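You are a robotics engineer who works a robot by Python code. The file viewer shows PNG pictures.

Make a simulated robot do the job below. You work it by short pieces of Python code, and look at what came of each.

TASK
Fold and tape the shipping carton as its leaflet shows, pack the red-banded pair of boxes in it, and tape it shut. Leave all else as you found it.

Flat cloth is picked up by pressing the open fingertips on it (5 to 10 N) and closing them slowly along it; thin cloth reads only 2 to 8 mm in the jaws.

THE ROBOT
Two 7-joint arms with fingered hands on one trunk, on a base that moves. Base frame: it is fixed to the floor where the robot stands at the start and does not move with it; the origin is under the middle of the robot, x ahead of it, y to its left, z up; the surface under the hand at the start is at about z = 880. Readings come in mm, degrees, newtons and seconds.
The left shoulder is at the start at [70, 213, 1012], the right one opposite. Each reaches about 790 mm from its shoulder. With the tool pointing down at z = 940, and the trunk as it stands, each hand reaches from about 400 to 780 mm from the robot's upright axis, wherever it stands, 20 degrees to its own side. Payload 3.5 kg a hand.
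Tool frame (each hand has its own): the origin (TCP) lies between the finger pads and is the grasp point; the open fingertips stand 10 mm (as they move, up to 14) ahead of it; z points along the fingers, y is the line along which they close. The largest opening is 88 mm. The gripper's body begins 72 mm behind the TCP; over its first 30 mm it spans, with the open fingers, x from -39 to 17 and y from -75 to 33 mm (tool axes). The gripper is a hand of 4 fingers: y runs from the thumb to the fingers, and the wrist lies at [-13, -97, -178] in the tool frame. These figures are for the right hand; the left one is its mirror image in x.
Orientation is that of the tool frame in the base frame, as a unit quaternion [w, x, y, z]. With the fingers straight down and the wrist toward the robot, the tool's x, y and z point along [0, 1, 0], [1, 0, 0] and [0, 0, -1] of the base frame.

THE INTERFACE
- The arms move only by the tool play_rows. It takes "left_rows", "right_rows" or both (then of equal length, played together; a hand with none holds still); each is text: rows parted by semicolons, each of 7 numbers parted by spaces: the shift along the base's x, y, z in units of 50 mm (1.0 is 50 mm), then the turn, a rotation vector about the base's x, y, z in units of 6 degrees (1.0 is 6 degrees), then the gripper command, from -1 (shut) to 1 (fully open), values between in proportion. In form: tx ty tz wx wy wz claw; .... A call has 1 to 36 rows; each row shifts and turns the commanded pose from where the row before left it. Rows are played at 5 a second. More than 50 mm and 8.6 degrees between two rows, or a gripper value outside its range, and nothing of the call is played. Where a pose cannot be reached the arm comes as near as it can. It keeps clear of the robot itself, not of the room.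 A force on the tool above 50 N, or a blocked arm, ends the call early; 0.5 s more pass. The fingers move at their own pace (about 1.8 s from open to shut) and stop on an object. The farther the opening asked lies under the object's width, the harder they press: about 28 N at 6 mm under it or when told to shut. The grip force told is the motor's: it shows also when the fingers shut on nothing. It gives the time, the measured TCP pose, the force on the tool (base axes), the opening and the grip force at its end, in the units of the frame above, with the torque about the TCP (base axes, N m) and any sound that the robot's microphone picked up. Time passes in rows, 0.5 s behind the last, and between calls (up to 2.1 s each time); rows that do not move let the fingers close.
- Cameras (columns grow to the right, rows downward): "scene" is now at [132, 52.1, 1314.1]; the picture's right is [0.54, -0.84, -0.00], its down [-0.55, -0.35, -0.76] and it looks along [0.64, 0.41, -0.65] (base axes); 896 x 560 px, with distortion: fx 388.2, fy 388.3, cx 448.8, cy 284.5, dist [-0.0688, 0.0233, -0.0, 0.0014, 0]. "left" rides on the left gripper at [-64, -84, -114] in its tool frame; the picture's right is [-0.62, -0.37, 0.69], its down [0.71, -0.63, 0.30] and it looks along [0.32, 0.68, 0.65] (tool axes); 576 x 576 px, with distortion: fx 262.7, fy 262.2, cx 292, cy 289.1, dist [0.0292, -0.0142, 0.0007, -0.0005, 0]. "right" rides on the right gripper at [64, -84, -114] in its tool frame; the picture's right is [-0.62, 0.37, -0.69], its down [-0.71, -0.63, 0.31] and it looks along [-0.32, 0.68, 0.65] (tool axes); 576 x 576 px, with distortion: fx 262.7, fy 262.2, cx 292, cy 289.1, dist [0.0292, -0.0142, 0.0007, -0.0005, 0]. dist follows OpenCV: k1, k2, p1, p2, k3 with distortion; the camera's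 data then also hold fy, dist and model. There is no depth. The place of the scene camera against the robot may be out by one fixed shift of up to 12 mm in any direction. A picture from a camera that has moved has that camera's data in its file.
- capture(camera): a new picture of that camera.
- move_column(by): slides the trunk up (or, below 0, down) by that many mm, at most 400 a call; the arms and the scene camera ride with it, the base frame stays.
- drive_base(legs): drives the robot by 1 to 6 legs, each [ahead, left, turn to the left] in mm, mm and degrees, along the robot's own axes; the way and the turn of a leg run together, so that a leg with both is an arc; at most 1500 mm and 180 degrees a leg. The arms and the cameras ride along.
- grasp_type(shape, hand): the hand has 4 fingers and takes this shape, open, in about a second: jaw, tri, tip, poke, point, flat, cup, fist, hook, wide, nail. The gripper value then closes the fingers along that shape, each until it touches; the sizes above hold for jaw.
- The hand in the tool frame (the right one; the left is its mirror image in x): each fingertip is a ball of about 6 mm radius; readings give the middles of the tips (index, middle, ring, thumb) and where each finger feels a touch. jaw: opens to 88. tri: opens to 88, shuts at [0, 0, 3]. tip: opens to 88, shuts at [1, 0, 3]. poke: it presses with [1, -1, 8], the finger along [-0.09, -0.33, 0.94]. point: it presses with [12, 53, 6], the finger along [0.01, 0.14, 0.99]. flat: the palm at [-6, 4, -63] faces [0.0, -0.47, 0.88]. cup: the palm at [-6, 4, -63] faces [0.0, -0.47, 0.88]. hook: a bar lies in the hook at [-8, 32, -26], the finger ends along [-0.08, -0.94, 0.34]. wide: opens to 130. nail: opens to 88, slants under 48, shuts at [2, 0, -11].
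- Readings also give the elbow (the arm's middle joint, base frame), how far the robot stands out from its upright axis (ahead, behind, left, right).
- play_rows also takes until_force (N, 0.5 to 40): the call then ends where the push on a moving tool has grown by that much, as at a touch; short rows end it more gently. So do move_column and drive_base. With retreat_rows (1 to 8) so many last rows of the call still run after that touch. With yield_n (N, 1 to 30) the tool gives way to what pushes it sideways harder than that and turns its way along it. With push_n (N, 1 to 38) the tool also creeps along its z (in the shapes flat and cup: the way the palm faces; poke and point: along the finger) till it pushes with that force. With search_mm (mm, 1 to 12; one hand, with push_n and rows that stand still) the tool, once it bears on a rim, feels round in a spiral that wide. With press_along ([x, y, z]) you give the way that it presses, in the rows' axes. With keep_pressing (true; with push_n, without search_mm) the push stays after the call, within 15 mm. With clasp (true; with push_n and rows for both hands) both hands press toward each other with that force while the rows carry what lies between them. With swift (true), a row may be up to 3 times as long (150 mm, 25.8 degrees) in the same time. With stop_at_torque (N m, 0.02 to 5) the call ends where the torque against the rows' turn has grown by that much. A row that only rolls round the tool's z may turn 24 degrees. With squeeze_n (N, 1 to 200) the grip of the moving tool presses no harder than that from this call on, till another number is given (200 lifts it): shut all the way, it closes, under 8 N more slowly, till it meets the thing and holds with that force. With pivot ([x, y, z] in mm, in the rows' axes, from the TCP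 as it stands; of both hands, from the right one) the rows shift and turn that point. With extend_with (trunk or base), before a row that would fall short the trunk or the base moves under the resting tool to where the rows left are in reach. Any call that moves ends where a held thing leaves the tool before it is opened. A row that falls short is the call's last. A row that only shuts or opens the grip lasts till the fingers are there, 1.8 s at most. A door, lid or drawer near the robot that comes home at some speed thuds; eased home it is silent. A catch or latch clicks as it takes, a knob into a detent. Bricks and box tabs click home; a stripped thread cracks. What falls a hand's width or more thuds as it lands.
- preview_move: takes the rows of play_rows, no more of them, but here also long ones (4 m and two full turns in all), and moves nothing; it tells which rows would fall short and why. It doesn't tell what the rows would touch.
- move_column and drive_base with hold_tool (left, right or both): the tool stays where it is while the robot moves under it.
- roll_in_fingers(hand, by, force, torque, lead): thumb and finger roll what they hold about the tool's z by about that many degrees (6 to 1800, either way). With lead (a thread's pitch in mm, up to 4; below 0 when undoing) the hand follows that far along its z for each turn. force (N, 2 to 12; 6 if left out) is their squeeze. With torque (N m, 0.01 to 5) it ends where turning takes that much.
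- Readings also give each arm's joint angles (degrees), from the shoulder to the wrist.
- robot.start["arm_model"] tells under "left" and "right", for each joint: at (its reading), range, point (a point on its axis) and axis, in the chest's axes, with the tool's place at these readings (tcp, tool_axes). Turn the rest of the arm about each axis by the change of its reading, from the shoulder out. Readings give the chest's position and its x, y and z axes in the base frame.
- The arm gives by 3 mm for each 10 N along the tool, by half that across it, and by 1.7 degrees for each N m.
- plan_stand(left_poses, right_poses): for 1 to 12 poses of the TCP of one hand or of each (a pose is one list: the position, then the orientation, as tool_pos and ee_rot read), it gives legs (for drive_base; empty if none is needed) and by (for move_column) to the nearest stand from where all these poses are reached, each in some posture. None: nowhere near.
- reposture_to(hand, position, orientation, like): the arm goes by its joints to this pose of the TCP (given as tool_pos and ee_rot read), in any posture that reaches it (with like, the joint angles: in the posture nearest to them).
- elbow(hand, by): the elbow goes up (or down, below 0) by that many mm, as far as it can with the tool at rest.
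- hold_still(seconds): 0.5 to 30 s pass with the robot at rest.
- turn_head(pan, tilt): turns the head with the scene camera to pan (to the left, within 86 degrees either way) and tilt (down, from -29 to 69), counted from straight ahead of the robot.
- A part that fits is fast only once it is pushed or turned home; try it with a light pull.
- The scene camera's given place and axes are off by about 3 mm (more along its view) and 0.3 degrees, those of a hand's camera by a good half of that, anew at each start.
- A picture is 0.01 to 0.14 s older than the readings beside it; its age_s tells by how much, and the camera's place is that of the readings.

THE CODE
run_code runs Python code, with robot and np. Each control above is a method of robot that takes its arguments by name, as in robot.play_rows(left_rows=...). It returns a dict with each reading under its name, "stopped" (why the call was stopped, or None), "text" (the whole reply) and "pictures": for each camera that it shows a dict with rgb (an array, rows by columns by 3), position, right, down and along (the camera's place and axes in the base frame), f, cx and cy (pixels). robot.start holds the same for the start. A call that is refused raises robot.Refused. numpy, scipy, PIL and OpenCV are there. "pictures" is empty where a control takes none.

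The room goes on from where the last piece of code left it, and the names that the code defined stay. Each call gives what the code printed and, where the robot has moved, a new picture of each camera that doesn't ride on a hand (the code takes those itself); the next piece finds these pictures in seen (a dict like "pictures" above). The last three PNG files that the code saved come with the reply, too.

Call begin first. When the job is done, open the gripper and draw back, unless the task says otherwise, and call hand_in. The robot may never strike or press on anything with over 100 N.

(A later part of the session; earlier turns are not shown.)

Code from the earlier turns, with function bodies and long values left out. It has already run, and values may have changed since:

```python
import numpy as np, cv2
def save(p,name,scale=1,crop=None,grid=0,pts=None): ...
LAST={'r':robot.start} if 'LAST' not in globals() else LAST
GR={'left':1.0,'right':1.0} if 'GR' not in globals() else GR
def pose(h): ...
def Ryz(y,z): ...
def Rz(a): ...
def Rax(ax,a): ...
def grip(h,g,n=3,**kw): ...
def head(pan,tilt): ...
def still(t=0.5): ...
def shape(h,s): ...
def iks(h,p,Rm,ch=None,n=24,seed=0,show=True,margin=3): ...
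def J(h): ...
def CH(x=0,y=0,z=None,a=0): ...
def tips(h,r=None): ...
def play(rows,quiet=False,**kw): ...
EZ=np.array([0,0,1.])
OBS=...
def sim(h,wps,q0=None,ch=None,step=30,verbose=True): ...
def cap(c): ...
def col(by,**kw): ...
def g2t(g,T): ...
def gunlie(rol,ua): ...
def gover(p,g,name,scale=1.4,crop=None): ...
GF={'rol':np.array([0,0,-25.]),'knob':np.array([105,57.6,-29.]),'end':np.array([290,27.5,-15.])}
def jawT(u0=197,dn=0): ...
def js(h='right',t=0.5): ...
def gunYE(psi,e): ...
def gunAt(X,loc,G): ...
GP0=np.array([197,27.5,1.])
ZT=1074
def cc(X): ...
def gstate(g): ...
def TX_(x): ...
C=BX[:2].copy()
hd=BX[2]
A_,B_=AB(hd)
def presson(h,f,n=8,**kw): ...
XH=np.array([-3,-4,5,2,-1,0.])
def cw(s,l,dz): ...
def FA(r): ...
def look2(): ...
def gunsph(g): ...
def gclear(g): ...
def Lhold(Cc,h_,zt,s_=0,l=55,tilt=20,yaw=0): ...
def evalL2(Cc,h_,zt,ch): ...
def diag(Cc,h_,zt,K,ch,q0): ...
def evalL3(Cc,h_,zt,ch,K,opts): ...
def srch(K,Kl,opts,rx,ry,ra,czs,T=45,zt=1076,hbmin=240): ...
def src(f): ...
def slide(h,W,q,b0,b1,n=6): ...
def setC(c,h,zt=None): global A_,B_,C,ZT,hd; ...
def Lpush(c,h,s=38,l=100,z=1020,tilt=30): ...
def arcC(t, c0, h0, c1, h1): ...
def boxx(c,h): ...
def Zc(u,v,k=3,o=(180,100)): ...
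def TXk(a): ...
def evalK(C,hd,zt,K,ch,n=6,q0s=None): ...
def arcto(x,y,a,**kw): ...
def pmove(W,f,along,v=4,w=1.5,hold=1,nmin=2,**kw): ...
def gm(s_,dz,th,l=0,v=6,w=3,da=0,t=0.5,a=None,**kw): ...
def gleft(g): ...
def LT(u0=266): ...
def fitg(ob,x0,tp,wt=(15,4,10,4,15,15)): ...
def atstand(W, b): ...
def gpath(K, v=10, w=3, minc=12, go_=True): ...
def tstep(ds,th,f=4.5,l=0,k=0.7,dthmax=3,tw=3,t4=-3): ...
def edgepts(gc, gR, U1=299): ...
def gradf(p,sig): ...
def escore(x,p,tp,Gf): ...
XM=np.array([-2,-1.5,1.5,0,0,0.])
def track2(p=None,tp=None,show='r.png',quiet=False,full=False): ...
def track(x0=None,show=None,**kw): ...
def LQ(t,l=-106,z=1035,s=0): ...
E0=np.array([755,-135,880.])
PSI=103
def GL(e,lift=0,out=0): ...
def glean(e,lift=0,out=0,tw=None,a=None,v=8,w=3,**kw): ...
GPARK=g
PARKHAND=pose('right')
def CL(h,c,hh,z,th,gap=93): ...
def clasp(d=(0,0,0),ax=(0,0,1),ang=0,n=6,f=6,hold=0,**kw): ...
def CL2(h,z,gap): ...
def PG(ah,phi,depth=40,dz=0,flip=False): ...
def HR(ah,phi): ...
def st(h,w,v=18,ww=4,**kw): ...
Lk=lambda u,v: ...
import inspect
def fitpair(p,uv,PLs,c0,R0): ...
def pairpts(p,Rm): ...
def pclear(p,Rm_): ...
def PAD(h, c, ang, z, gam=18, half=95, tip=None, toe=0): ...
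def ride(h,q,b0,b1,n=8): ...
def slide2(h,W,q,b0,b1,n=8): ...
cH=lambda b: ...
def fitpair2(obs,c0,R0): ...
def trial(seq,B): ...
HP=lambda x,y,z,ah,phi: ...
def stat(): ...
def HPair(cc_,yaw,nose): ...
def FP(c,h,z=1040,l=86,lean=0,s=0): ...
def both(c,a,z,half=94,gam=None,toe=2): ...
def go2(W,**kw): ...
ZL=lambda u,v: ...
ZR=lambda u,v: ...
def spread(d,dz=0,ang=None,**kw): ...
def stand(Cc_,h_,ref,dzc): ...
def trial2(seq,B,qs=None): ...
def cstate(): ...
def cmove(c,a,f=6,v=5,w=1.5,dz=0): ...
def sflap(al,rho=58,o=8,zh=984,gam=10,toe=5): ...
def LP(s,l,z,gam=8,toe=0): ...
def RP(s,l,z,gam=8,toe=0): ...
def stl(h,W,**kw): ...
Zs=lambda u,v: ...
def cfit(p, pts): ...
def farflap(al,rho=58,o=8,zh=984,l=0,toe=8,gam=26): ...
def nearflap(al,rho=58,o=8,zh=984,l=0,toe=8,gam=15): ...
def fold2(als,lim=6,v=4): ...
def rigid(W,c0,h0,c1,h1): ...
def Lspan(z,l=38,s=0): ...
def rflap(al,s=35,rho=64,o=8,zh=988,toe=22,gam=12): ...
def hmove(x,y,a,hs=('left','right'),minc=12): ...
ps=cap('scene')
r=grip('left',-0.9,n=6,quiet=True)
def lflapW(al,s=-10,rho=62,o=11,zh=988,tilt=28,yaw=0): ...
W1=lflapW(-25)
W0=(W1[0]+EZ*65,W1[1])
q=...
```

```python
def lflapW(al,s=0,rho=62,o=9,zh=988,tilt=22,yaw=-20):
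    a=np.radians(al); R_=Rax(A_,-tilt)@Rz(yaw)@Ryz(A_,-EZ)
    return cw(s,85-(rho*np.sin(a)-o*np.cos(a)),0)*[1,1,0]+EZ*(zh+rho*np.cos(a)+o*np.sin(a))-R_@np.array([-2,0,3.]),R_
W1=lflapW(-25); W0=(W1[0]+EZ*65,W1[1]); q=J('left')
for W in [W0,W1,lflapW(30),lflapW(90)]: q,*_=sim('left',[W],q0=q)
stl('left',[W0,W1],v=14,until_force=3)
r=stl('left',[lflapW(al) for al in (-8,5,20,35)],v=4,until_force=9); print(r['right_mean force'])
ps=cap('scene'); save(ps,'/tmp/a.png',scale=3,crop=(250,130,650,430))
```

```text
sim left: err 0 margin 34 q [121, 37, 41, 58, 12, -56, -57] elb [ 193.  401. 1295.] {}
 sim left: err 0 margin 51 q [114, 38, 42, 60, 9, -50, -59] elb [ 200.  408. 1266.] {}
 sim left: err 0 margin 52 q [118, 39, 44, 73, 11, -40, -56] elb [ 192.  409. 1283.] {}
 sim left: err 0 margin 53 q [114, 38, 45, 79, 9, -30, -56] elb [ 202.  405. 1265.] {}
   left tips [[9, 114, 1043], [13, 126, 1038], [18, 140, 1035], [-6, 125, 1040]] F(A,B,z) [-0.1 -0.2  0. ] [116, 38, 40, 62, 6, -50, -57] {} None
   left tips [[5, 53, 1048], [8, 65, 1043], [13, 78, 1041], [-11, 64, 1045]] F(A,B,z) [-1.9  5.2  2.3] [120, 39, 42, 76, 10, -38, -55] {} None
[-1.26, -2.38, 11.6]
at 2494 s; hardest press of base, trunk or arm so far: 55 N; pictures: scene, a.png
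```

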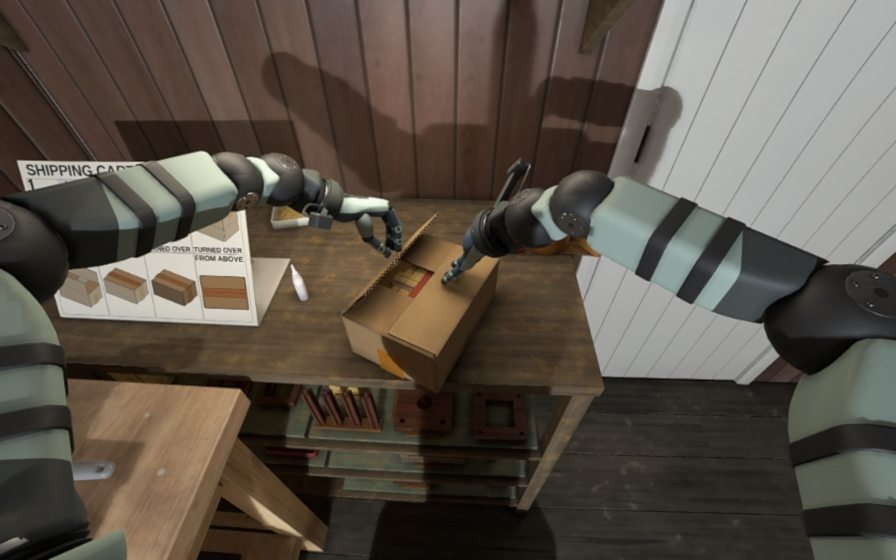

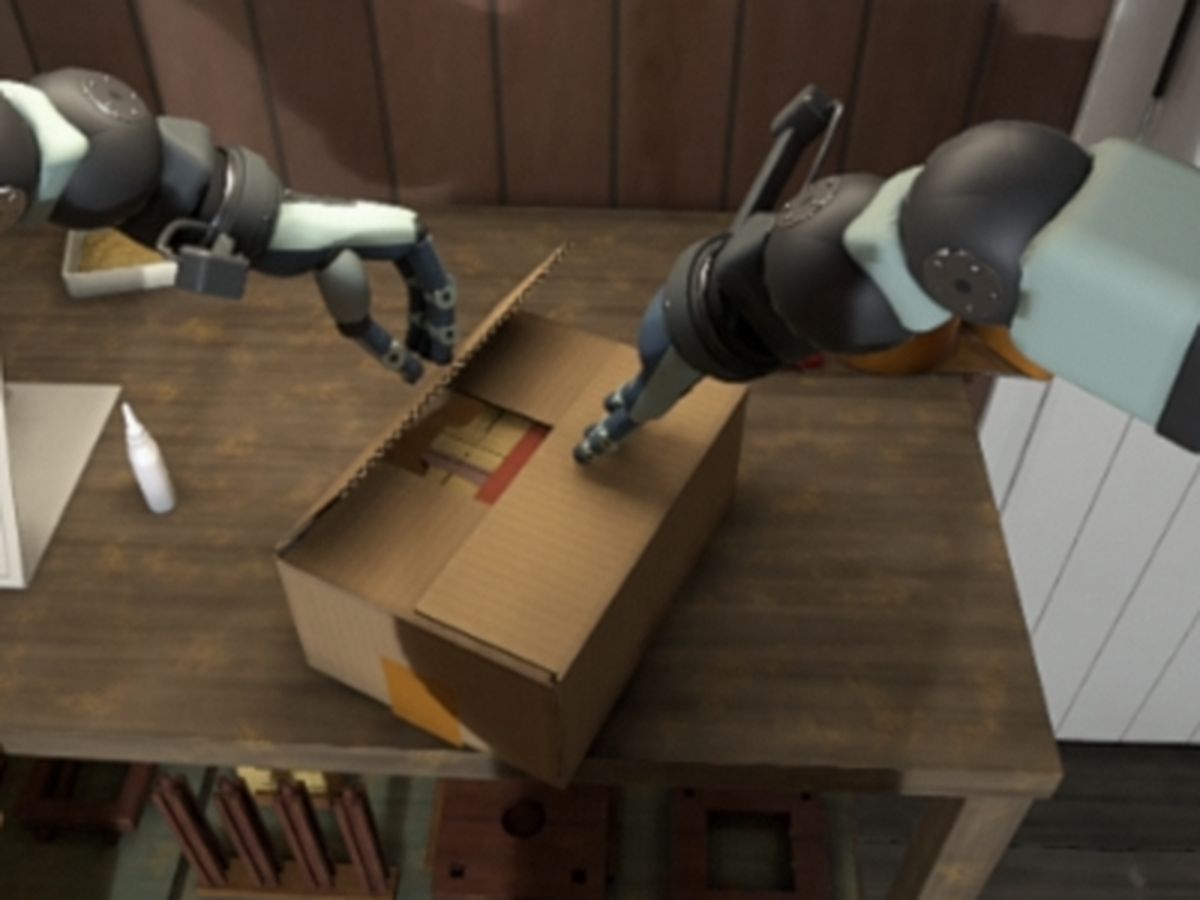

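```python
r=stl('left',[lflapW(al,rho=58) for al in (48,60,72,82)],v=4,until_force=8)
r=stl('left',[lflapW(al,rho=56) for al in (88,94)],v=2,until_force=5); print(r['right_mean force'])
ps=cap('scene'); save(ps,'/tmp/a.png',scale=3,crop=(250,130,650,430)); pl=cap('left'); save(pl,'/tmp/b.png',scale=1.4)
```

```text
left tips [[12, 22, 1010], [15, 36, 1005], [21, 49, 1003], [-3, 32, 1007]] F(A,B,z) [-0.7  2.4  6. ] [116, 37, 43, 79, 8, -32, -54] {} None
   > left_touch: [-, [11.7, 7.4, 10.1], [26.3, 7.3, 6.5], -]
   > right_touch: [-, [-13.2, 95.1, -15.3], -, -]
   > hardest press of base, trunk or arm so far: 55 N
   > stops so far: 4, the hardest at 51 N
   > stopped in row 7 (left hand): the force on the tool changed by as much as was asked; the commanded pose now lies on the row's line, as far along as the tool got
   left tips [[11, 20, 1006], [14, 36, 1000], [20, 48, 1000], [-5, 33, 1003]] F(A,B,z) [ 1.2 -0.3  4.7] [116, 38, 42, 80, 7, -30, -55] {} stopped in row 7 (left hand): the force on the tool changed by as much as was asked; the commanded pose now lies on the row's line, as far along as the tool got
[-0.52, -0.37, 12.76]
at 2501 s; hardest press of base, trunk or arm so far: 55 N; pictures: scene, a.png, b.png
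```

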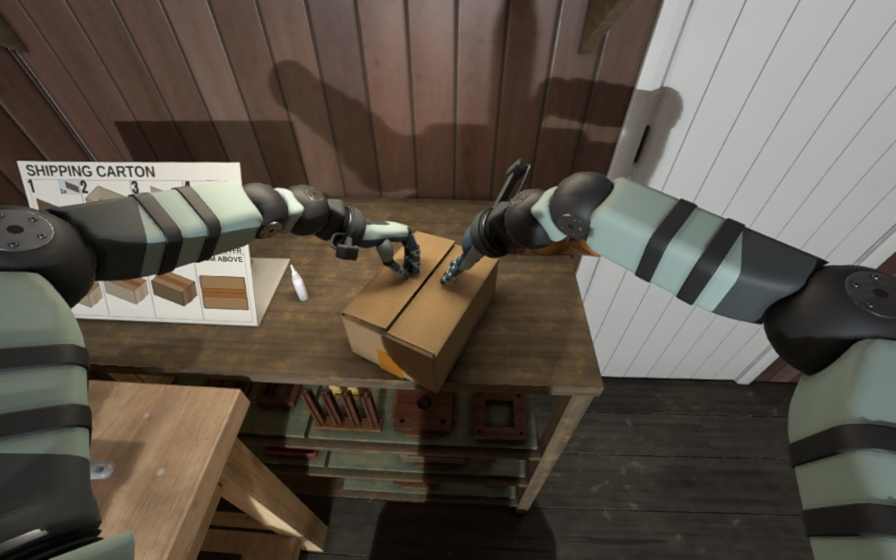

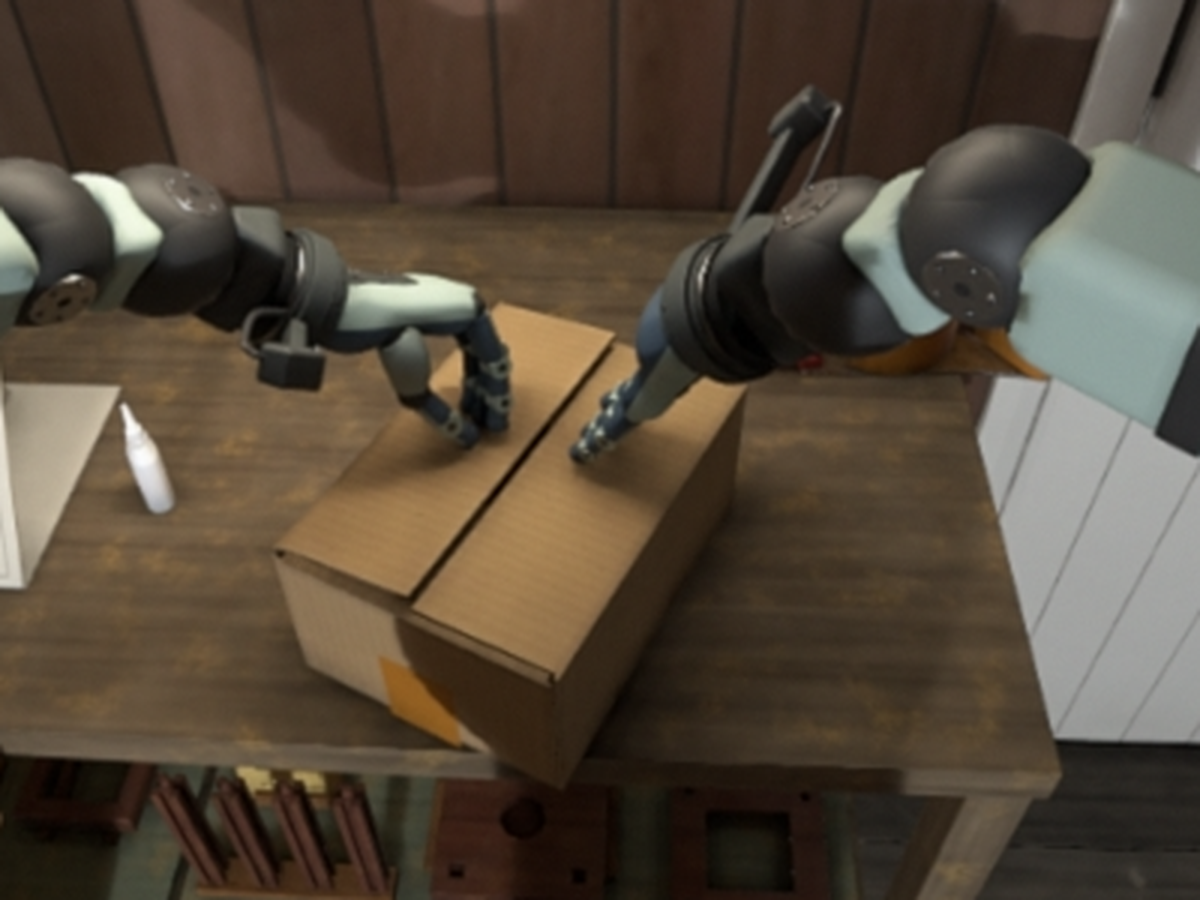

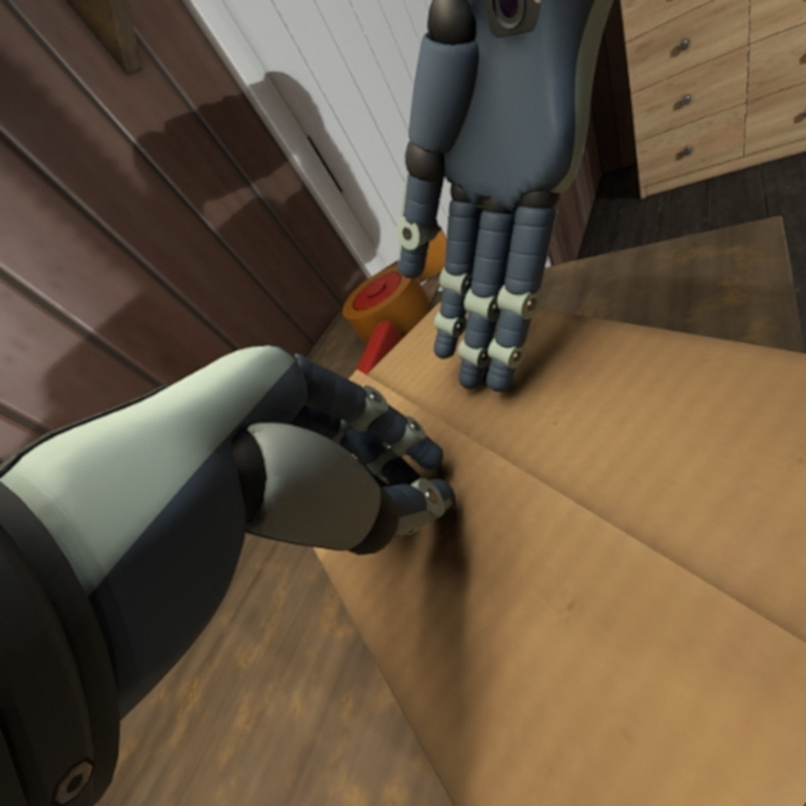

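```python
r=play({'left':[[0,0,0,0,0,0,GR['left']]]*8},quiet=True,push_n=11,press_along=[0,0,-1]); r=still(); print(r['left_mean force'],np.round([cc(x) for x in tips('left')]))
ps0=cap('scene')
WL=pose('left'); stl('left',[(WL[0]+EZ*25+B_*8,WL[1]),(WL[0]+EZ*70+B_*40,WL[1])],v=8)
WR=pose('right'); stl('right',[(WR[0]+EZ*25-B_*8,WR[1]),(WR[0]+EZ*55-B_*70,WR[1])],v=8)
ps=cap('scene'); save(ps,'/tmp/a.png',scale=3,crop=(250,130,650,430)); save(ps0,'/tmp/b.png',scale=4,crop=(320,200,540,410))
```

```text
[0.37, -0.86, 12.2] [[  12.   20. 1003.]
 [  15.   33.  998.]
 [  20.   47.  996.]
 [  -4.   32.  999.]]
   left tips [[11, 62, 1065], [15, 75, 1060], [21, 89, 1058], [-5, 74, 1062]] F(A,B,z) [-0.  -0.2 -0. ] [122, 38, 40, 73, 9, -42, -54] {} None
   right tips [[53, -100, 1057], [36, -96, 1044], [16, -99, 1047], [69, -115, 1095]] F(A,B,z) [ 0.3  0.1 -0.2] [108, 28, 85, 90, 44, -9, 87] {} None
at 2510 s; hardest press of base, trunk or arm so far: 55 N; pictures: scene, a.png, b.png
```

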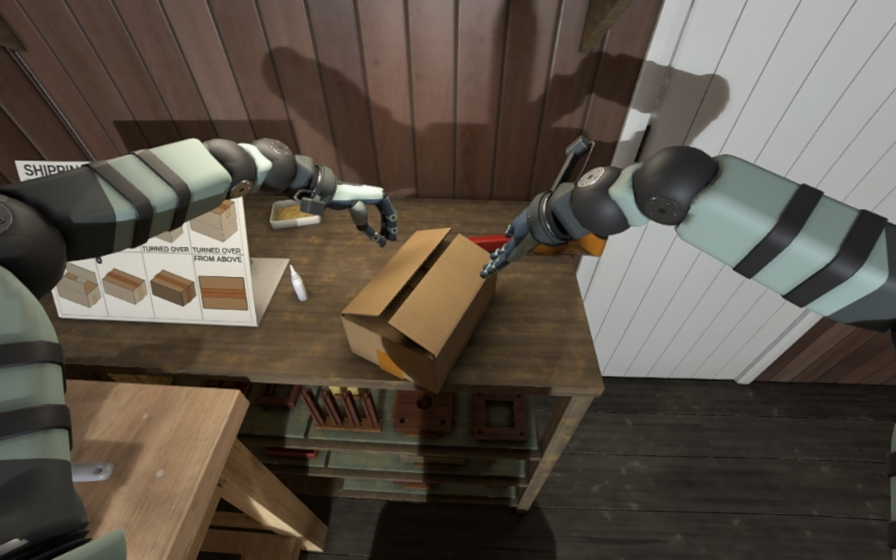

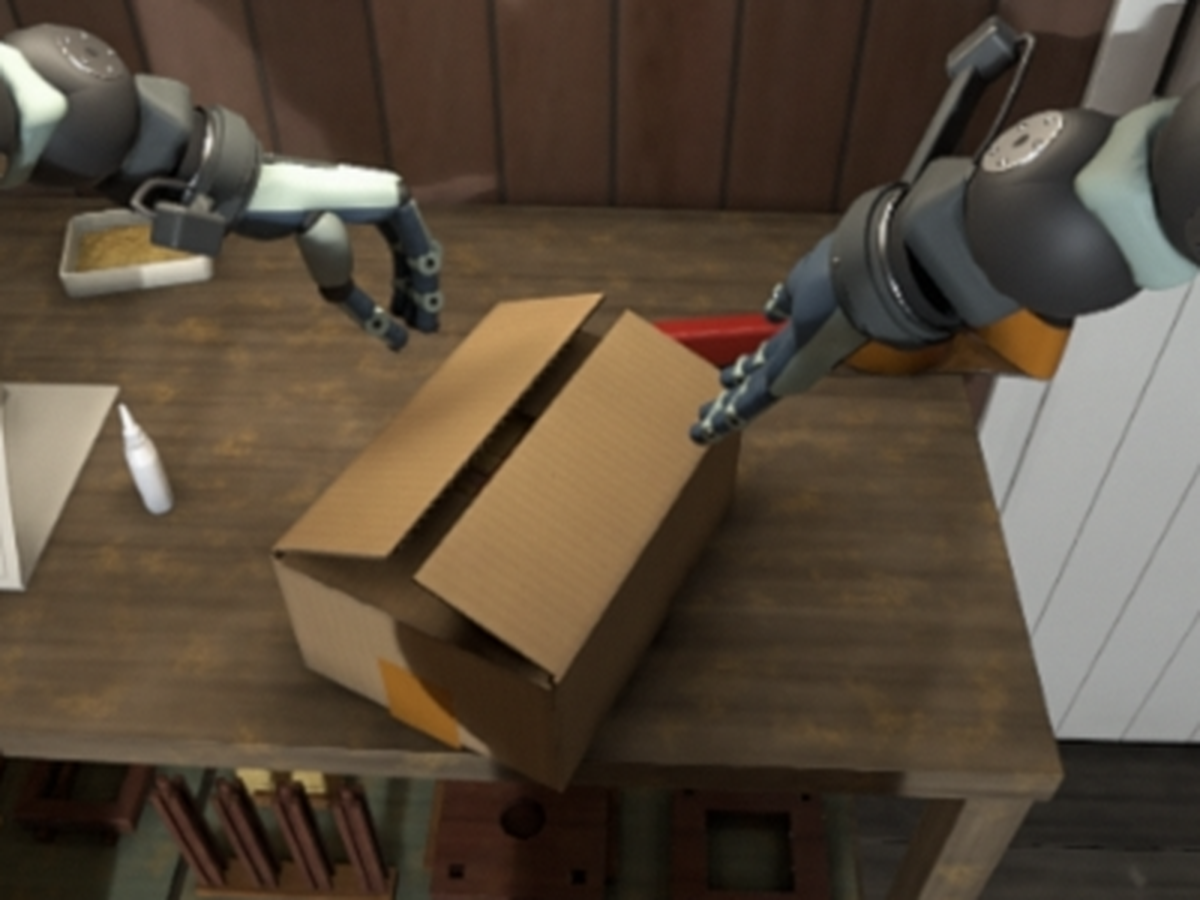

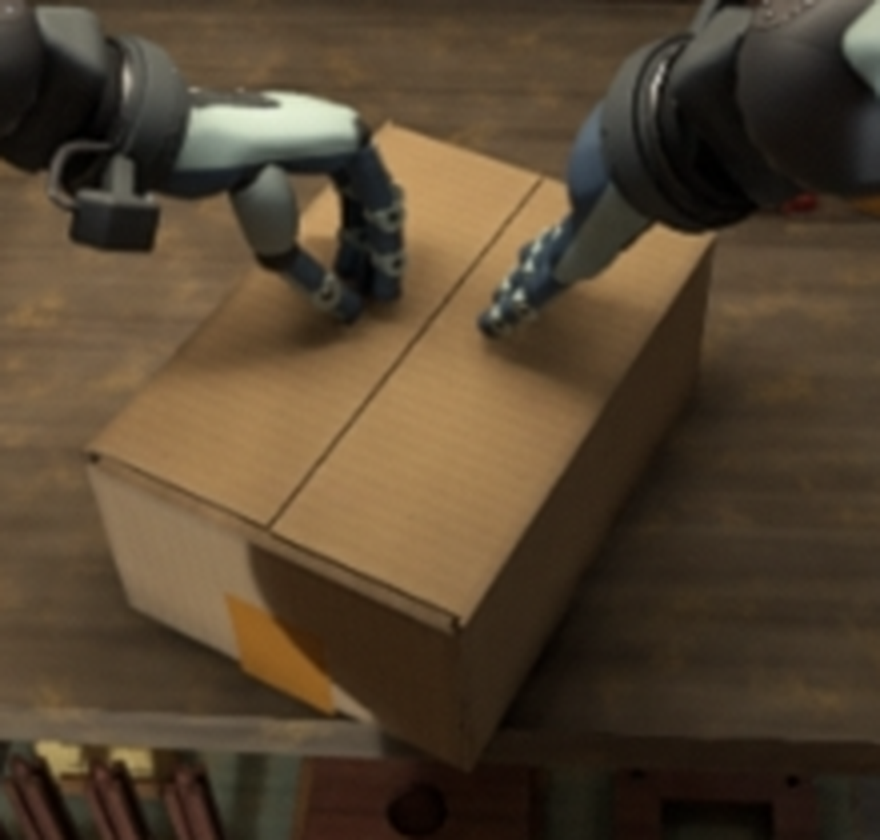

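```python
Zq=lambda u,v:np.array((320+u/4,200+v/4))
x=cfit(ps0,[(ps0,-120,0,992,Zq(272,527)),(ps0,120,0,992,Zq(541,180)),(ps0,-120,87,992,Zq(88,450)),(ps0,-120,-87,992,Zq(462,620)),(ps0,120,87,992,Zq(388,122)),(ps0,120,-87,992,Zq(715,236)),(ps0,-122,-87,880,Zq(468,770))])
setC(x[:2],x[2],992)
import time
def srch2(K,stages,rx,ry,ra,czs,T=60,seed=1,hbmin=280):
    res_=[]; rng=np.random.RandomState(seed); t0=time.time(); n=0
    while time.time()-t0<T:
        b=(rng.uniform(*rx),rng.uniform(*ry),rng.uniform(*ra)); cz=rng.choice(czs); n+=1
        ch=CH(b[0],b[1],cz,b[2]); o,gc,hb=evalK(C,hd,ZT,K,ch,n=4)
        if o is None or o[0]<8 or hb<hbmin: continue
        ols=[evalL3(C,hd,ZT,ch,Kl,opts) for Kl,opts in stages]; res_.append((min([o[0]]+[ol[0] if ol else -99 for ol in ols]),b,cz,hb,o,ols))
    res_.sort(key=lambda x:-x[0]); print(n,len(res_))
    for s_,b,cz,hb,o,ols in res_[:5]:
        print(round(s_),np.round(b),cz,'hb',hb,'R',round(o[2]),np.round(o[4]).astype(int).tolist(),np.round(o[5]).astype(int).tolist())
        for ol in ols: print('      L',None if ol is None else (np.round(ol[:3]),ol[4],np.round(ol[5]).astype(int).tolist()))
    return res_
K1=[(141,-50,150,0),(138,-14,154,0),(144,-24,122,0),(146,-6,86,0),(134,22,62,0),(96,15,62,0),(70,13,56,0)]
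RS=srch2(K1,[(K1,[(-62,0,0,30),(-62,0,0,50)]),([(70,13,56,0),(0,13,56,0)],[(-20,58,20,30),(-20,58,20,55)])],(-20,90),(-220,-90),(10,38),[1120,1150,1180],T=70)
```

```text
carton [491.3 149.1 -19. ] [-3, 1, 1, -3, -2, 0, 1, 0, 0, -1, 1, -3, 0, 2]
46 33
18 [  48. -178.   25.] 1150 hb 364 R 19 [112, 4, 9, 62, -12, 8, 127] [119, -3, 62, 107, 46, 96, 58]
      L (array([ 25.,  33., 174.]), (-62, 0, 0, 30), [133, 25, 20, 88, -8, -59, -98])
      L (array([ 18.,  18., 105.]), (-20, 58, 20, 30), [103, 30, 45, 49, -23, -84, -86])
18 [   5. -127.   26.] 1120 hb 382 R 18 [113, 6, -6, 54, -25, 3, 136] [135, 3, 45, 115, 28, 90, 58]
      L (array([ 25.,  33., 174.]), (-62, 0, 0, 30), [130, 18, 31, 80, -5, -61, -91])
      L (array([ 18.,  18., 105.]), (-20, 58, 20, 30), [102, 20, 51, 42, -17, -84, -84])
18 [  68. -208.   25.] 1120 hb 364 R 18 [97, 22, 73, 63, 22, 13, 78] [123, -5, 62, 104, 23, 91, 35]
      L (array([ 25.,  33., 174.]), (-62, 0, 0, 30), [139, 28, 15, 88, -10, -65, -98])
      L (array([ 18.,  18., 105.]), (-20, 58, 20, 30), [107, 35, 45, 49, -20, -89, -88])
18 [  39. -135.   20.] 1120 hb 353 R 18 [114, 4, 9, 60, -15, 3, 125] [130, -1, 57, 113, 33, 91, 54]
      L (array([ 25.,  33., 154.]), (-62, 0, 0, 30), [124, 41, 60, 91, 49, -51, -122])
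      L (array([ 18.,  18., 105.]), (-20, 58, 20, 30), [115, 36, 37, 65, -23, -74, -84])
17 [ 48. -96.  17.] 1120 hb 331 R 17 [117, 3, 5, 64, -20, 5, 126] [135, 0, 52, 120, 20, 93, 48]
      L (array([ 25.,  33., 167.]), (-62, 0, 0, 30), [140, 38, 36, 104, 18, -49, -101])
      L (array([ 18.,  18., 105.]), (-20, 58, 20, 30), [123, 40, 33, 80, -17, -65, -88])
at 2510 s; hardest press of base, trunk or arm so far: 55 N; pictures: none, as the robot has not moved
```

```python
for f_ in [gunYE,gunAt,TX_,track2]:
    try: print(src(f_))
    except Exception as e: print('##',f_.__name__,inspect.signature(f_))
print(XH,E0,PSI,GP0)
OBS['carton']=(np.r_[C,880],[A_,B_,EZ],(-122,-87,0),(122,87,135))
WP=g2t(gunlie(GPARK[0][:2],103),jawT(197)); print(WP[0],PARKHAND[0])
Wlean=[g2t(GL(e,lf),jawT(197)) for e,lf in ((15,0),(35,0),(55,0),(70,0),(80,40),(90,130))]
for B in [(92,-140,16.5,1125),(70,-160,20,1125),(45,-150,22,1125)]:
    print(B)
    for q0 in iks('right',WP[0]+EZ*60,WP[1],cH(B),n=14,show=False)[:4]:
        q,me,mm,mc=sim('right',[WP]+Wlean,q0,cH(B),verbose=False); print('  ',np.round(q0).astype(int).tolist(),round(me),round(mm),np.round(q).astype(int).tolist(),{k:round(v) for k,v in mc.items() if v<50})
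```

```text
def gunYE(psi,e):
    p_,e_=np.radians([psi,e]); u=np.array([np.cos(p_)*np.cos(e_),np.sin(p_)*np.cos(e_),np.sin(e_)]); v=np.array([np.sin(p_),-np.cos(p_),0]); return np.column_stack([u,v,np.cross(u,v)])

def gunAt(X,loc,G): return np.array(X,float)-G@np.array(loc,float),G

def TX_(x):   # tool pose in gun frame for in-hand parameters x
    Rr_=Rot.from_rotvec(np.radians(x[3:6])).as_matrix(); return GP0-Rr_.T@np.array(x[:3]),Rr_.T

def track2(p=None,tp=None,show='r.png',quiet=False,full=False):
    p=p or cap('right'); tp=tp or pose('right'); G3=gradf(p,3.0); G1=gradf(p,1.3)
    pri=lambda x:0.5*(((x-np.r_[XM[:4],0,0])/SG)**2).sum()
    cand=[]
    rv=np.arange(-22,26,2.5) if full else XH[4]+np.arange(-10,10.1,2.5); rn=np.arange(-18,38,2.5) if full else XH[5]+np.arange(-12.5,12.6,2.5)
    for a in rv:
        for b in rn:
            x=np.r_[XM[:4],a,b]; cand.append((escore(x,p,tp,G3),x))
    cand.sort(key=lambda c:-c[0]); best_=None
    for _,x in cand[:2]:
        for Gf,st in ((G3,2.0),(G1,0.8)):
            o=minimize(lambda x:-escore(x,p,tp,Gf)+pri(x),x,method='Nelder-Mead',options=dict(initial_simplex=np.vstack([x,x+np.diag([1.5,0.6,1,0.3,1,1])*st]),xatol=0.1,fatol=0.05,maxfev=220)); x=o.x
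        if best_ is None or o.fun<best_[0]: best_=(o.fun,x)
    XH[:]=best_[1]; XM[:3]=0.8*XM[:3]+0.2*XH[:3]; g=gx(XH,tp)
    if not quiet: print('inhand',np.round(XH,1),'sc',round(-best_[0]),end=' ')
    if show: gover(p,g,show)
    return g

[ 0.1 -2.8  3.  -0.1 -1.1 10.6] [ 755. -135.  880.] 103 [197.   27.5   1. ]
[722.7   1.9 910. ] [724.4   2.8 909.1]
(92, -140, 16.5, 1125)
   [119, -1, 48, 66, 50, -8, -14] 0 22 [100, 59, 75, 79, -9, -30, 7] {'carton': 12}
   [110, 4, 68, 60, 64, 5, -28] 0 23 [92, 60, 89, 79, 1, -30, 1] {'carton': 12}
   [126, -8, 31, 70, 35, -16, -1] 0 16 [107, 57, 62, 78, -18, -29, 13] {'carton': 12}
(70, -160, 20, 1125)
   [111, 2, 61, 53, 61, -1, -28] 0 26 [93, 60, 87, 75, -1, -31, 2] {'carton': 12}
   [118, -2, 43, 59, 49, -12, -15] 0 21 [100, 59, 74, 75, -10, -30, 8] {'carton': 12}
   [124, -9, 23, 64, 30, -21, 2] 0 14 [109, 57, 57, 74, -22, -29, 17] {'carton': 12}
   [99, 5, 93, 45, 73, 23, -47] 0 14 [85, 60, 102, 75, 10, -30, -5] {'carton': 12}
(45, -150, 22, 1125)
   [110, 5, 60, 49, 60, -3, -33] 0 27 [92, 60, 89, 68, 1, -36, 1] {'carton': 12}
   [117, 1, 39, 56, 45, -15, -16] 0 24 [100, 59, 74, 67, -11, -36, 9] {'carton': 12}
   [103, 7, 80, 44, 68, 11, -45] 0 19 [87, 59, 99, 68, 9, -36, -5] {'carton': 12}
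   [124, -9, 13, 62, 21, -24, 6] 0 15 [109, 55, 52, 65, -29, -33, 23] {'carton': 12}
at 2510 s; hardest press of base, trunk or arm so far: 55 N; pictures: none, as the robot has not moved
```

```python
B1=hmove(45,-150,22)
r=arcto(45,-150,22,hold_tool='both'); r=shape('right','jaw'); r=grip('right',0.5,n=3,quiet=True)
r=col(1125-LAST['r']['chest position'][2],hold_tool='both'); print(LAST['r']['chest position'],np.round(J('left')),np.round(J('right')))
Wa=(np.array([610,-50,1075.]),Rz(10)@WP[1]); Wb=(WP[0]+EZ*75+np.array([6,-4,0]),WP[1])
q,*_=sim('right',[Wa]); q,*_=sim('right',[Wb],q); q,*_=sim('right',[WP],q); head(-10,42)
```

```text
slide err 0 m 49 [119, 34, 41, 68, 4, -59, -64] [ 189.  298. 1288.] {}
 slide err 0 m 24 [119, 25, 84, 120, 58, 16, 133] [ 454. -324. 1314.] {}
base [37.8, -146.2, 20.9] None
   > hardest press of base, trunk or arm so far: 55 N
   > stops so far: 4, the hardest at 51 N
chest [45.2, -141.8, 1125.1] [-689.0, 151.0]
[45.2, -141.8, 1125.1] [126.  33.  40.  68.   5. -63. -60.] [122.  26.  93. 117.  65.   8. 133.]
 sim right: err 0 margin 21 q [142, 19, 50, 95, 53, -11, -17] elb [ 391. -320. 1338.] {'shelf': 54}
 sim right: err 0 margin 24 q [117, 1, 42, 53, 48, -16, -21] elb [ 436. -209. 1241.] {'shelf': 62}
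 sim right: err 0 margin 25 q [110, 2, 42, 56, 45, -7, -18] elb [ 449. -208. 1206.] {'carton': 12}
at 2521 s; hardest press of base, trunk or arm so far: 55 N; pictures: scene
```

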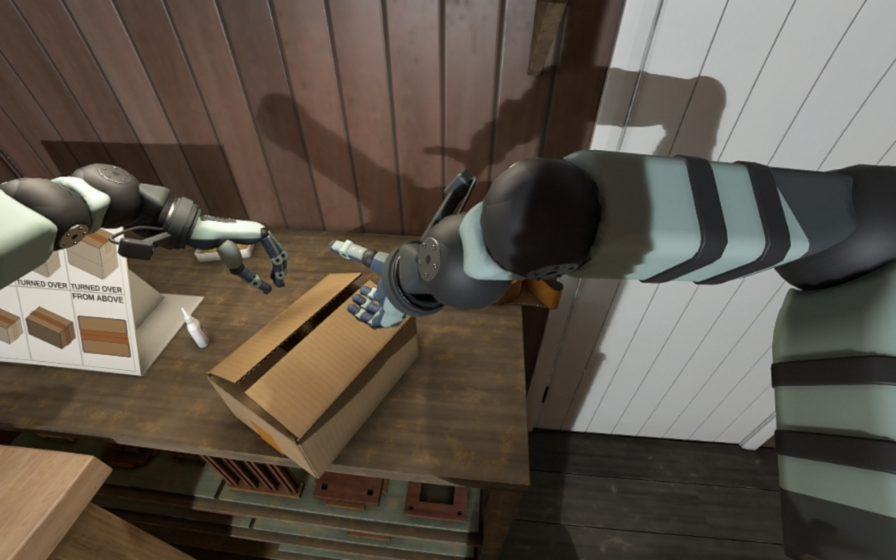

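```python
p0,R0=pose('right'); print(p0)
stl('right',[(p0+np.array([40,-70,0]),R0),Wa,Wb],v=18,w=6)
pr=cap('right'); ps=cap('scene'); gl=gunlie(GPARK[0][:2],103)
gover(pr,gl,'/tmp/b.png',scale=1.6); gover(ps,gl,'/tmp/a.png',scale=3,crop=(380,180,680,380)); print(GF.keys())
```

```text
[ 492.    70.9 1130. ]
   right tips [[304, -39, 981], [311, -51, 980], [320, -63, 983], [240, -86, 981]] F(A,B,z) [-0.1  0.2  0.4] [115, 4, 51, 52, 54, -10, -28] {} None
dict_keys(['rol', 'knob', 'end'])
at 2531 s; hardest press of base, trunk or arm so far: 55 N; pictures: scene, b.png, a.png
```

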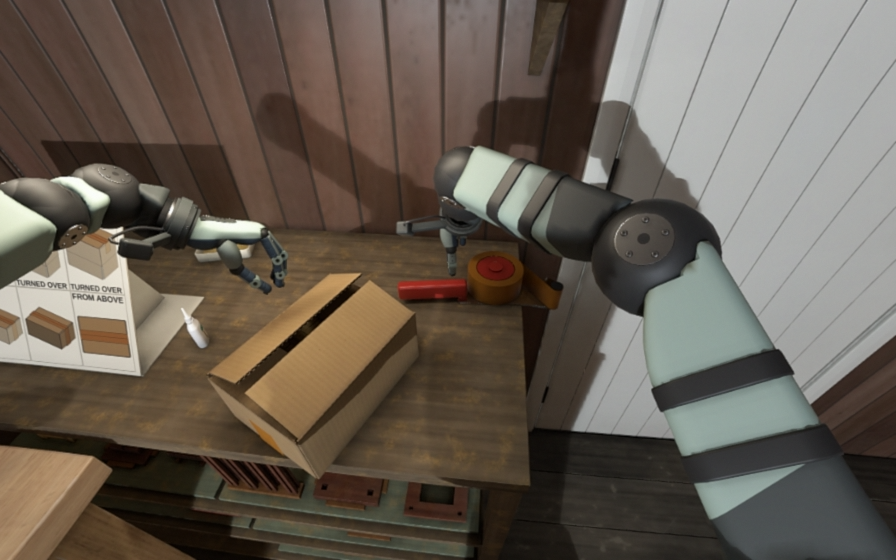

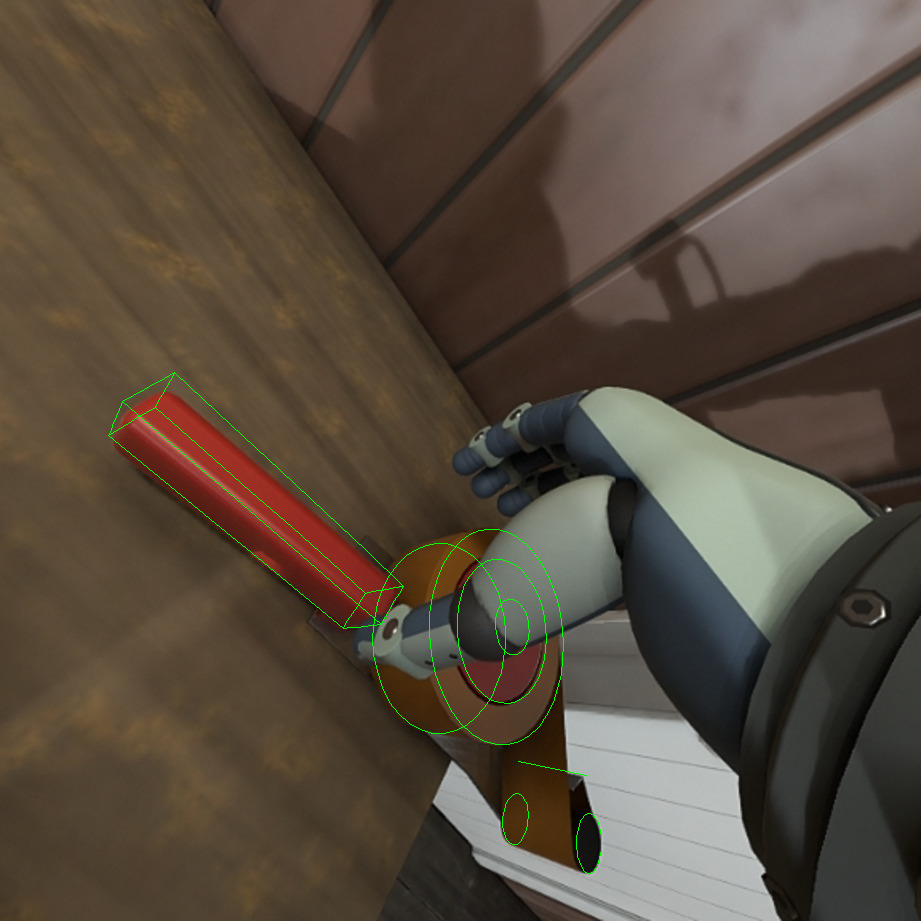

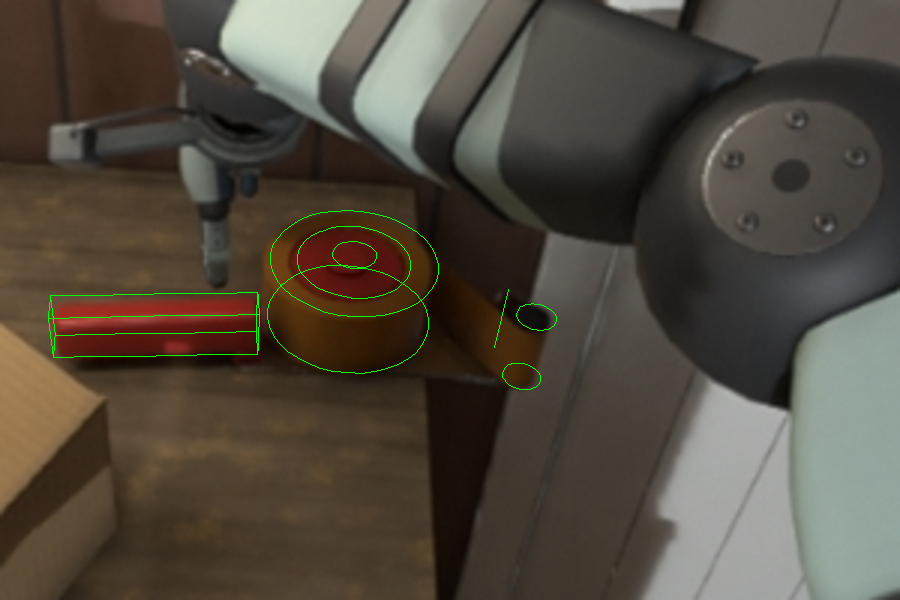

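```python
r=grip('right',0.3,n=3,quiet=True)
WP2=(WP[0]+np.array([0,0,-1.5]),WP[1])
stl('right',[(WP2[0]+EZ*40,WP2[1]),WP2],v=8,until_force=3)
r=grip('right',-1,n=8,squeeze_n=21); js()
XM[:3]=[0,-1,3]; XH[:]=[0,-1,3,0,0,0]; g=track2(full=True,show='/tmp/b.png'); print(np.round(g[0]))
```

```text
right tips [[296, -42, 907], [304, -54, 907], [312, -66, 910], [240, -83, 907]] F(A,B,z) [-0.3 -0.1  0.2] [107, 5, 52, 55, 51, -1, -25] {'carton': 13} None
   > left_mean force: [0.08, -0.06, -0.03]
   > right_mean force: [0.55, 0.15, 0.36]
   > right_touch: [[5.1, 9.1, 3.0], [-8.8, 8.2, 4.0], [-22.9, 8.7, -0.4], [1.0, -12.8, 2.5]]
   > hardest press of base, trunk or arm so far: 55 N
   > stops so far: 4, the hardest at 51 N
 R pos [725.    0.3 909.4] y [0.98, 0.22, 0.0] z [0.0, 0.0, -1.0] F [0.7, -0.1, 0.9] T [-0.02, -0.02, 0.07] w 13.0 g 20.9 J [107, 5, 52, 55, 51, -1, -25]
 tips [[5, 12, 3], [-9, 13, 4], [-23, 13, 0], [-1, -15, 3]] g 20.5 F [1.09, 0.45, 1.06] T [0.01, -0.02, 0.06]
inhand [ 1.8 -3.1  4.4  0.4 -0.8  1.1] sc 54 [ 734. -197.  908.]
at 2541 s; hardest press of base, trunk or arm so far: 55 N; pictures: scene, b.png
```

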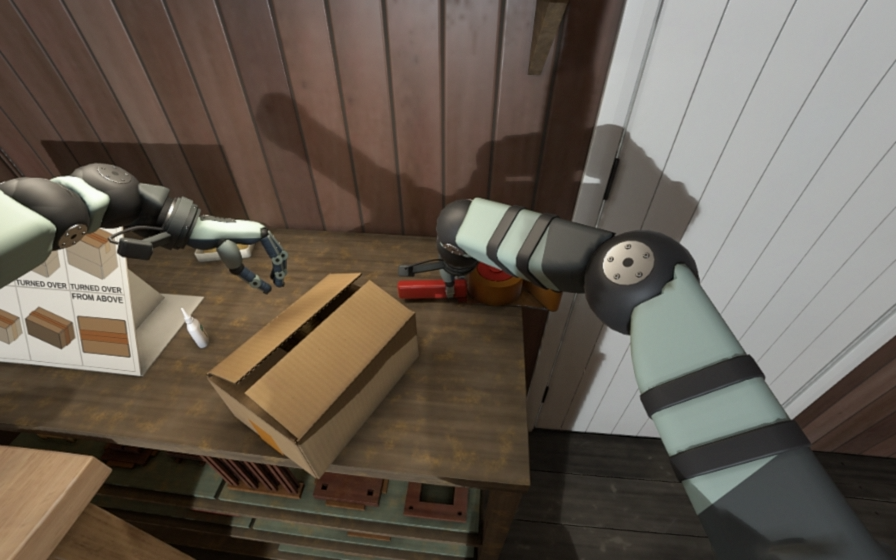

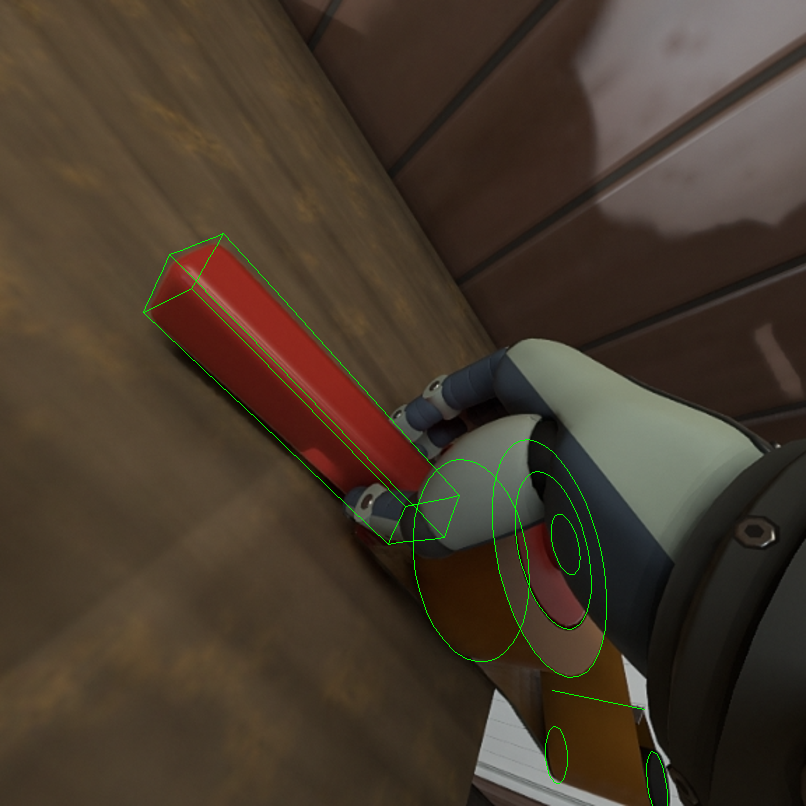

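```python
print(g[0]+g[1]@np.array([58,27,30.]),np.degrees(np.arctan2(g[1][1,0],g[1][0,0])))
E0=np.array([750,-136,880.]); PSI=102
for e in (8,20,35,50): g=glean(e,v=6,w=2)
gover(cap('right'),g,'/tmp/b.png',scale=1.4)
```

```text
[ 748.5 -135.3  877.5] 101.41648393394179
inhand [ 1.1 -2.2  3.4  0.6 -1.1  1.6] sc 54  e 7.6 roller [ 734. -202.  903.] F [0.2, -0.06, -1.98] T [0.02, 0.03, 0.05] None
inhand [ 0.6 -3.   3.1 -0.  -0.9  2.6] sc 57  e 20.2 roller [ 732. -205.  888.] F [0.41, -1.08, -2.57] T [-0.01, 0.02, -0.02] None
inhand [ 0.4 -3.3  2.9  0.1 -1.6  4. ] sc 58  e 34.4 roller [ 733. -205.  875.] F [-0.07, -1.39, -2.37] T [-0.02, 0.08, -0.03] None
inhand [ 0.7 -2.4  3.3 -0.  -1.9  4.4] sc 57  e 49.6 roller [ 736. -205.  856.] F [-0.09, -1.61, -3.66] T [-0.03, 0.12, -0.09] None
at 2551 s; hardest press of base, trunk or arm so far: 55 N; pictures: scene, b.png
```

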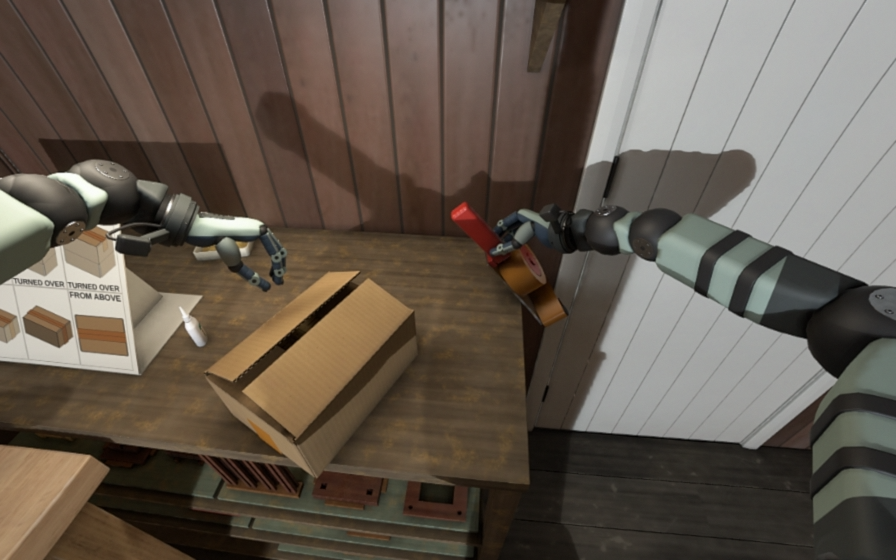

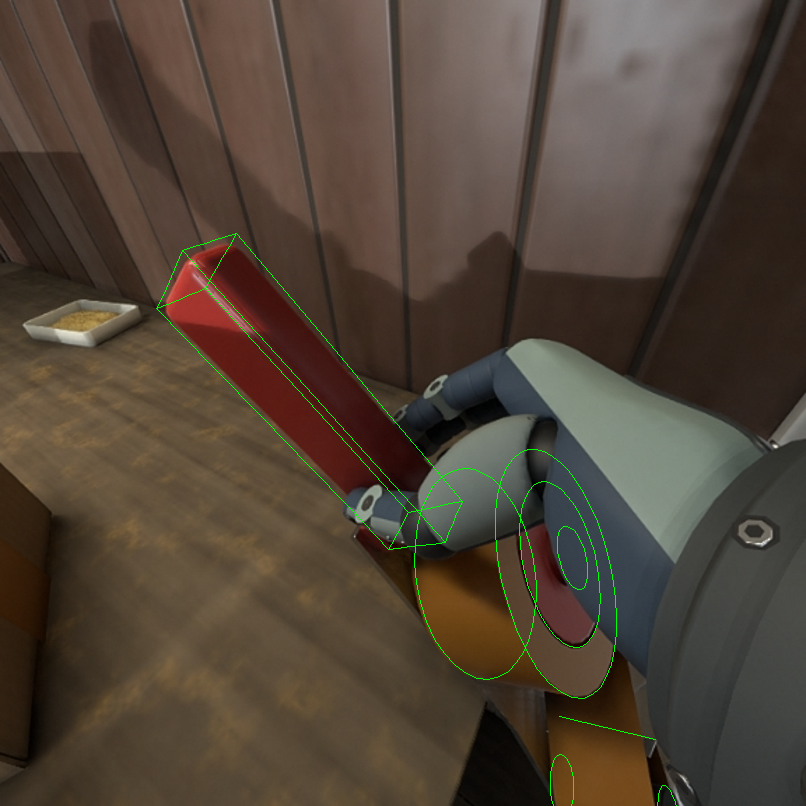

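```python
for e,lf,out in ((65,0,0),(80,0,3),(90,0,10)): g=glean(e,lf,out,v=6,w=2)
g=glean(90,100,12,v=10); gstate(g); print(np.round(J('right')),gclear(g))
gover(cap('right'),g,'/tmp/b.png',scale=1.4)
```

```text
inhand [ 0.6 -2.5  4.1  0.2 -4.9  3.9] sc 52  e 62.0 roller [ 736. -197.  843.] F [0.18, -1.58, -3.54] T [-0.11, 0.07, -0.05] None
inhand [-0.3 -2.9  5.4  0.2 -4.7  3.8] sc 50  e 80.3 roller [ 731. -184.  826.] F [0.23, -0.54, -4.22] T [-0.04, 0.14, -0.02] None
inhand [ 1.3 -2.6  3.5 -0.  -1.6  3.7] sc 53  e 87.1 roller [ 731. -171.  824.] F [0.12, 0.27, -3.9] T [-0.03, 0.07, 0.0] None
inhand [ 0.8 -2.6  5.2  0.  -1.1  5.7] sc 53  e 87.8 roller [ 723. -182.  921.] F [-0.47, 0.15, -3.78] T [0.01, 0.12, 0.01] None
 roller s,l,dz [ 327.6 -237.4  -70.6] theta 92.2 n tilt(A,Z) [-31.1   1. ]
[ 87.  61.  86.  68. -12. -37.   2.] {'shelf': 164.78279488631824, 'leaflet': 646.2653448047461, 'leafbase': 643.851976603255, 'table': 33.75945514749855, 'wall': 108.80836960403082, 'bottle': 559.9127004127196, 'bench2': 720.5112943869698, 'bracket': 126.56115144292619, 'tray': 592.206076351682, 'gusset': 705.0038301817259, 'carton': 228.57597218701807}
at 2562 s; hardest press of base, trunk or arm so far: 55 N; pictures: scene, b.png
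```

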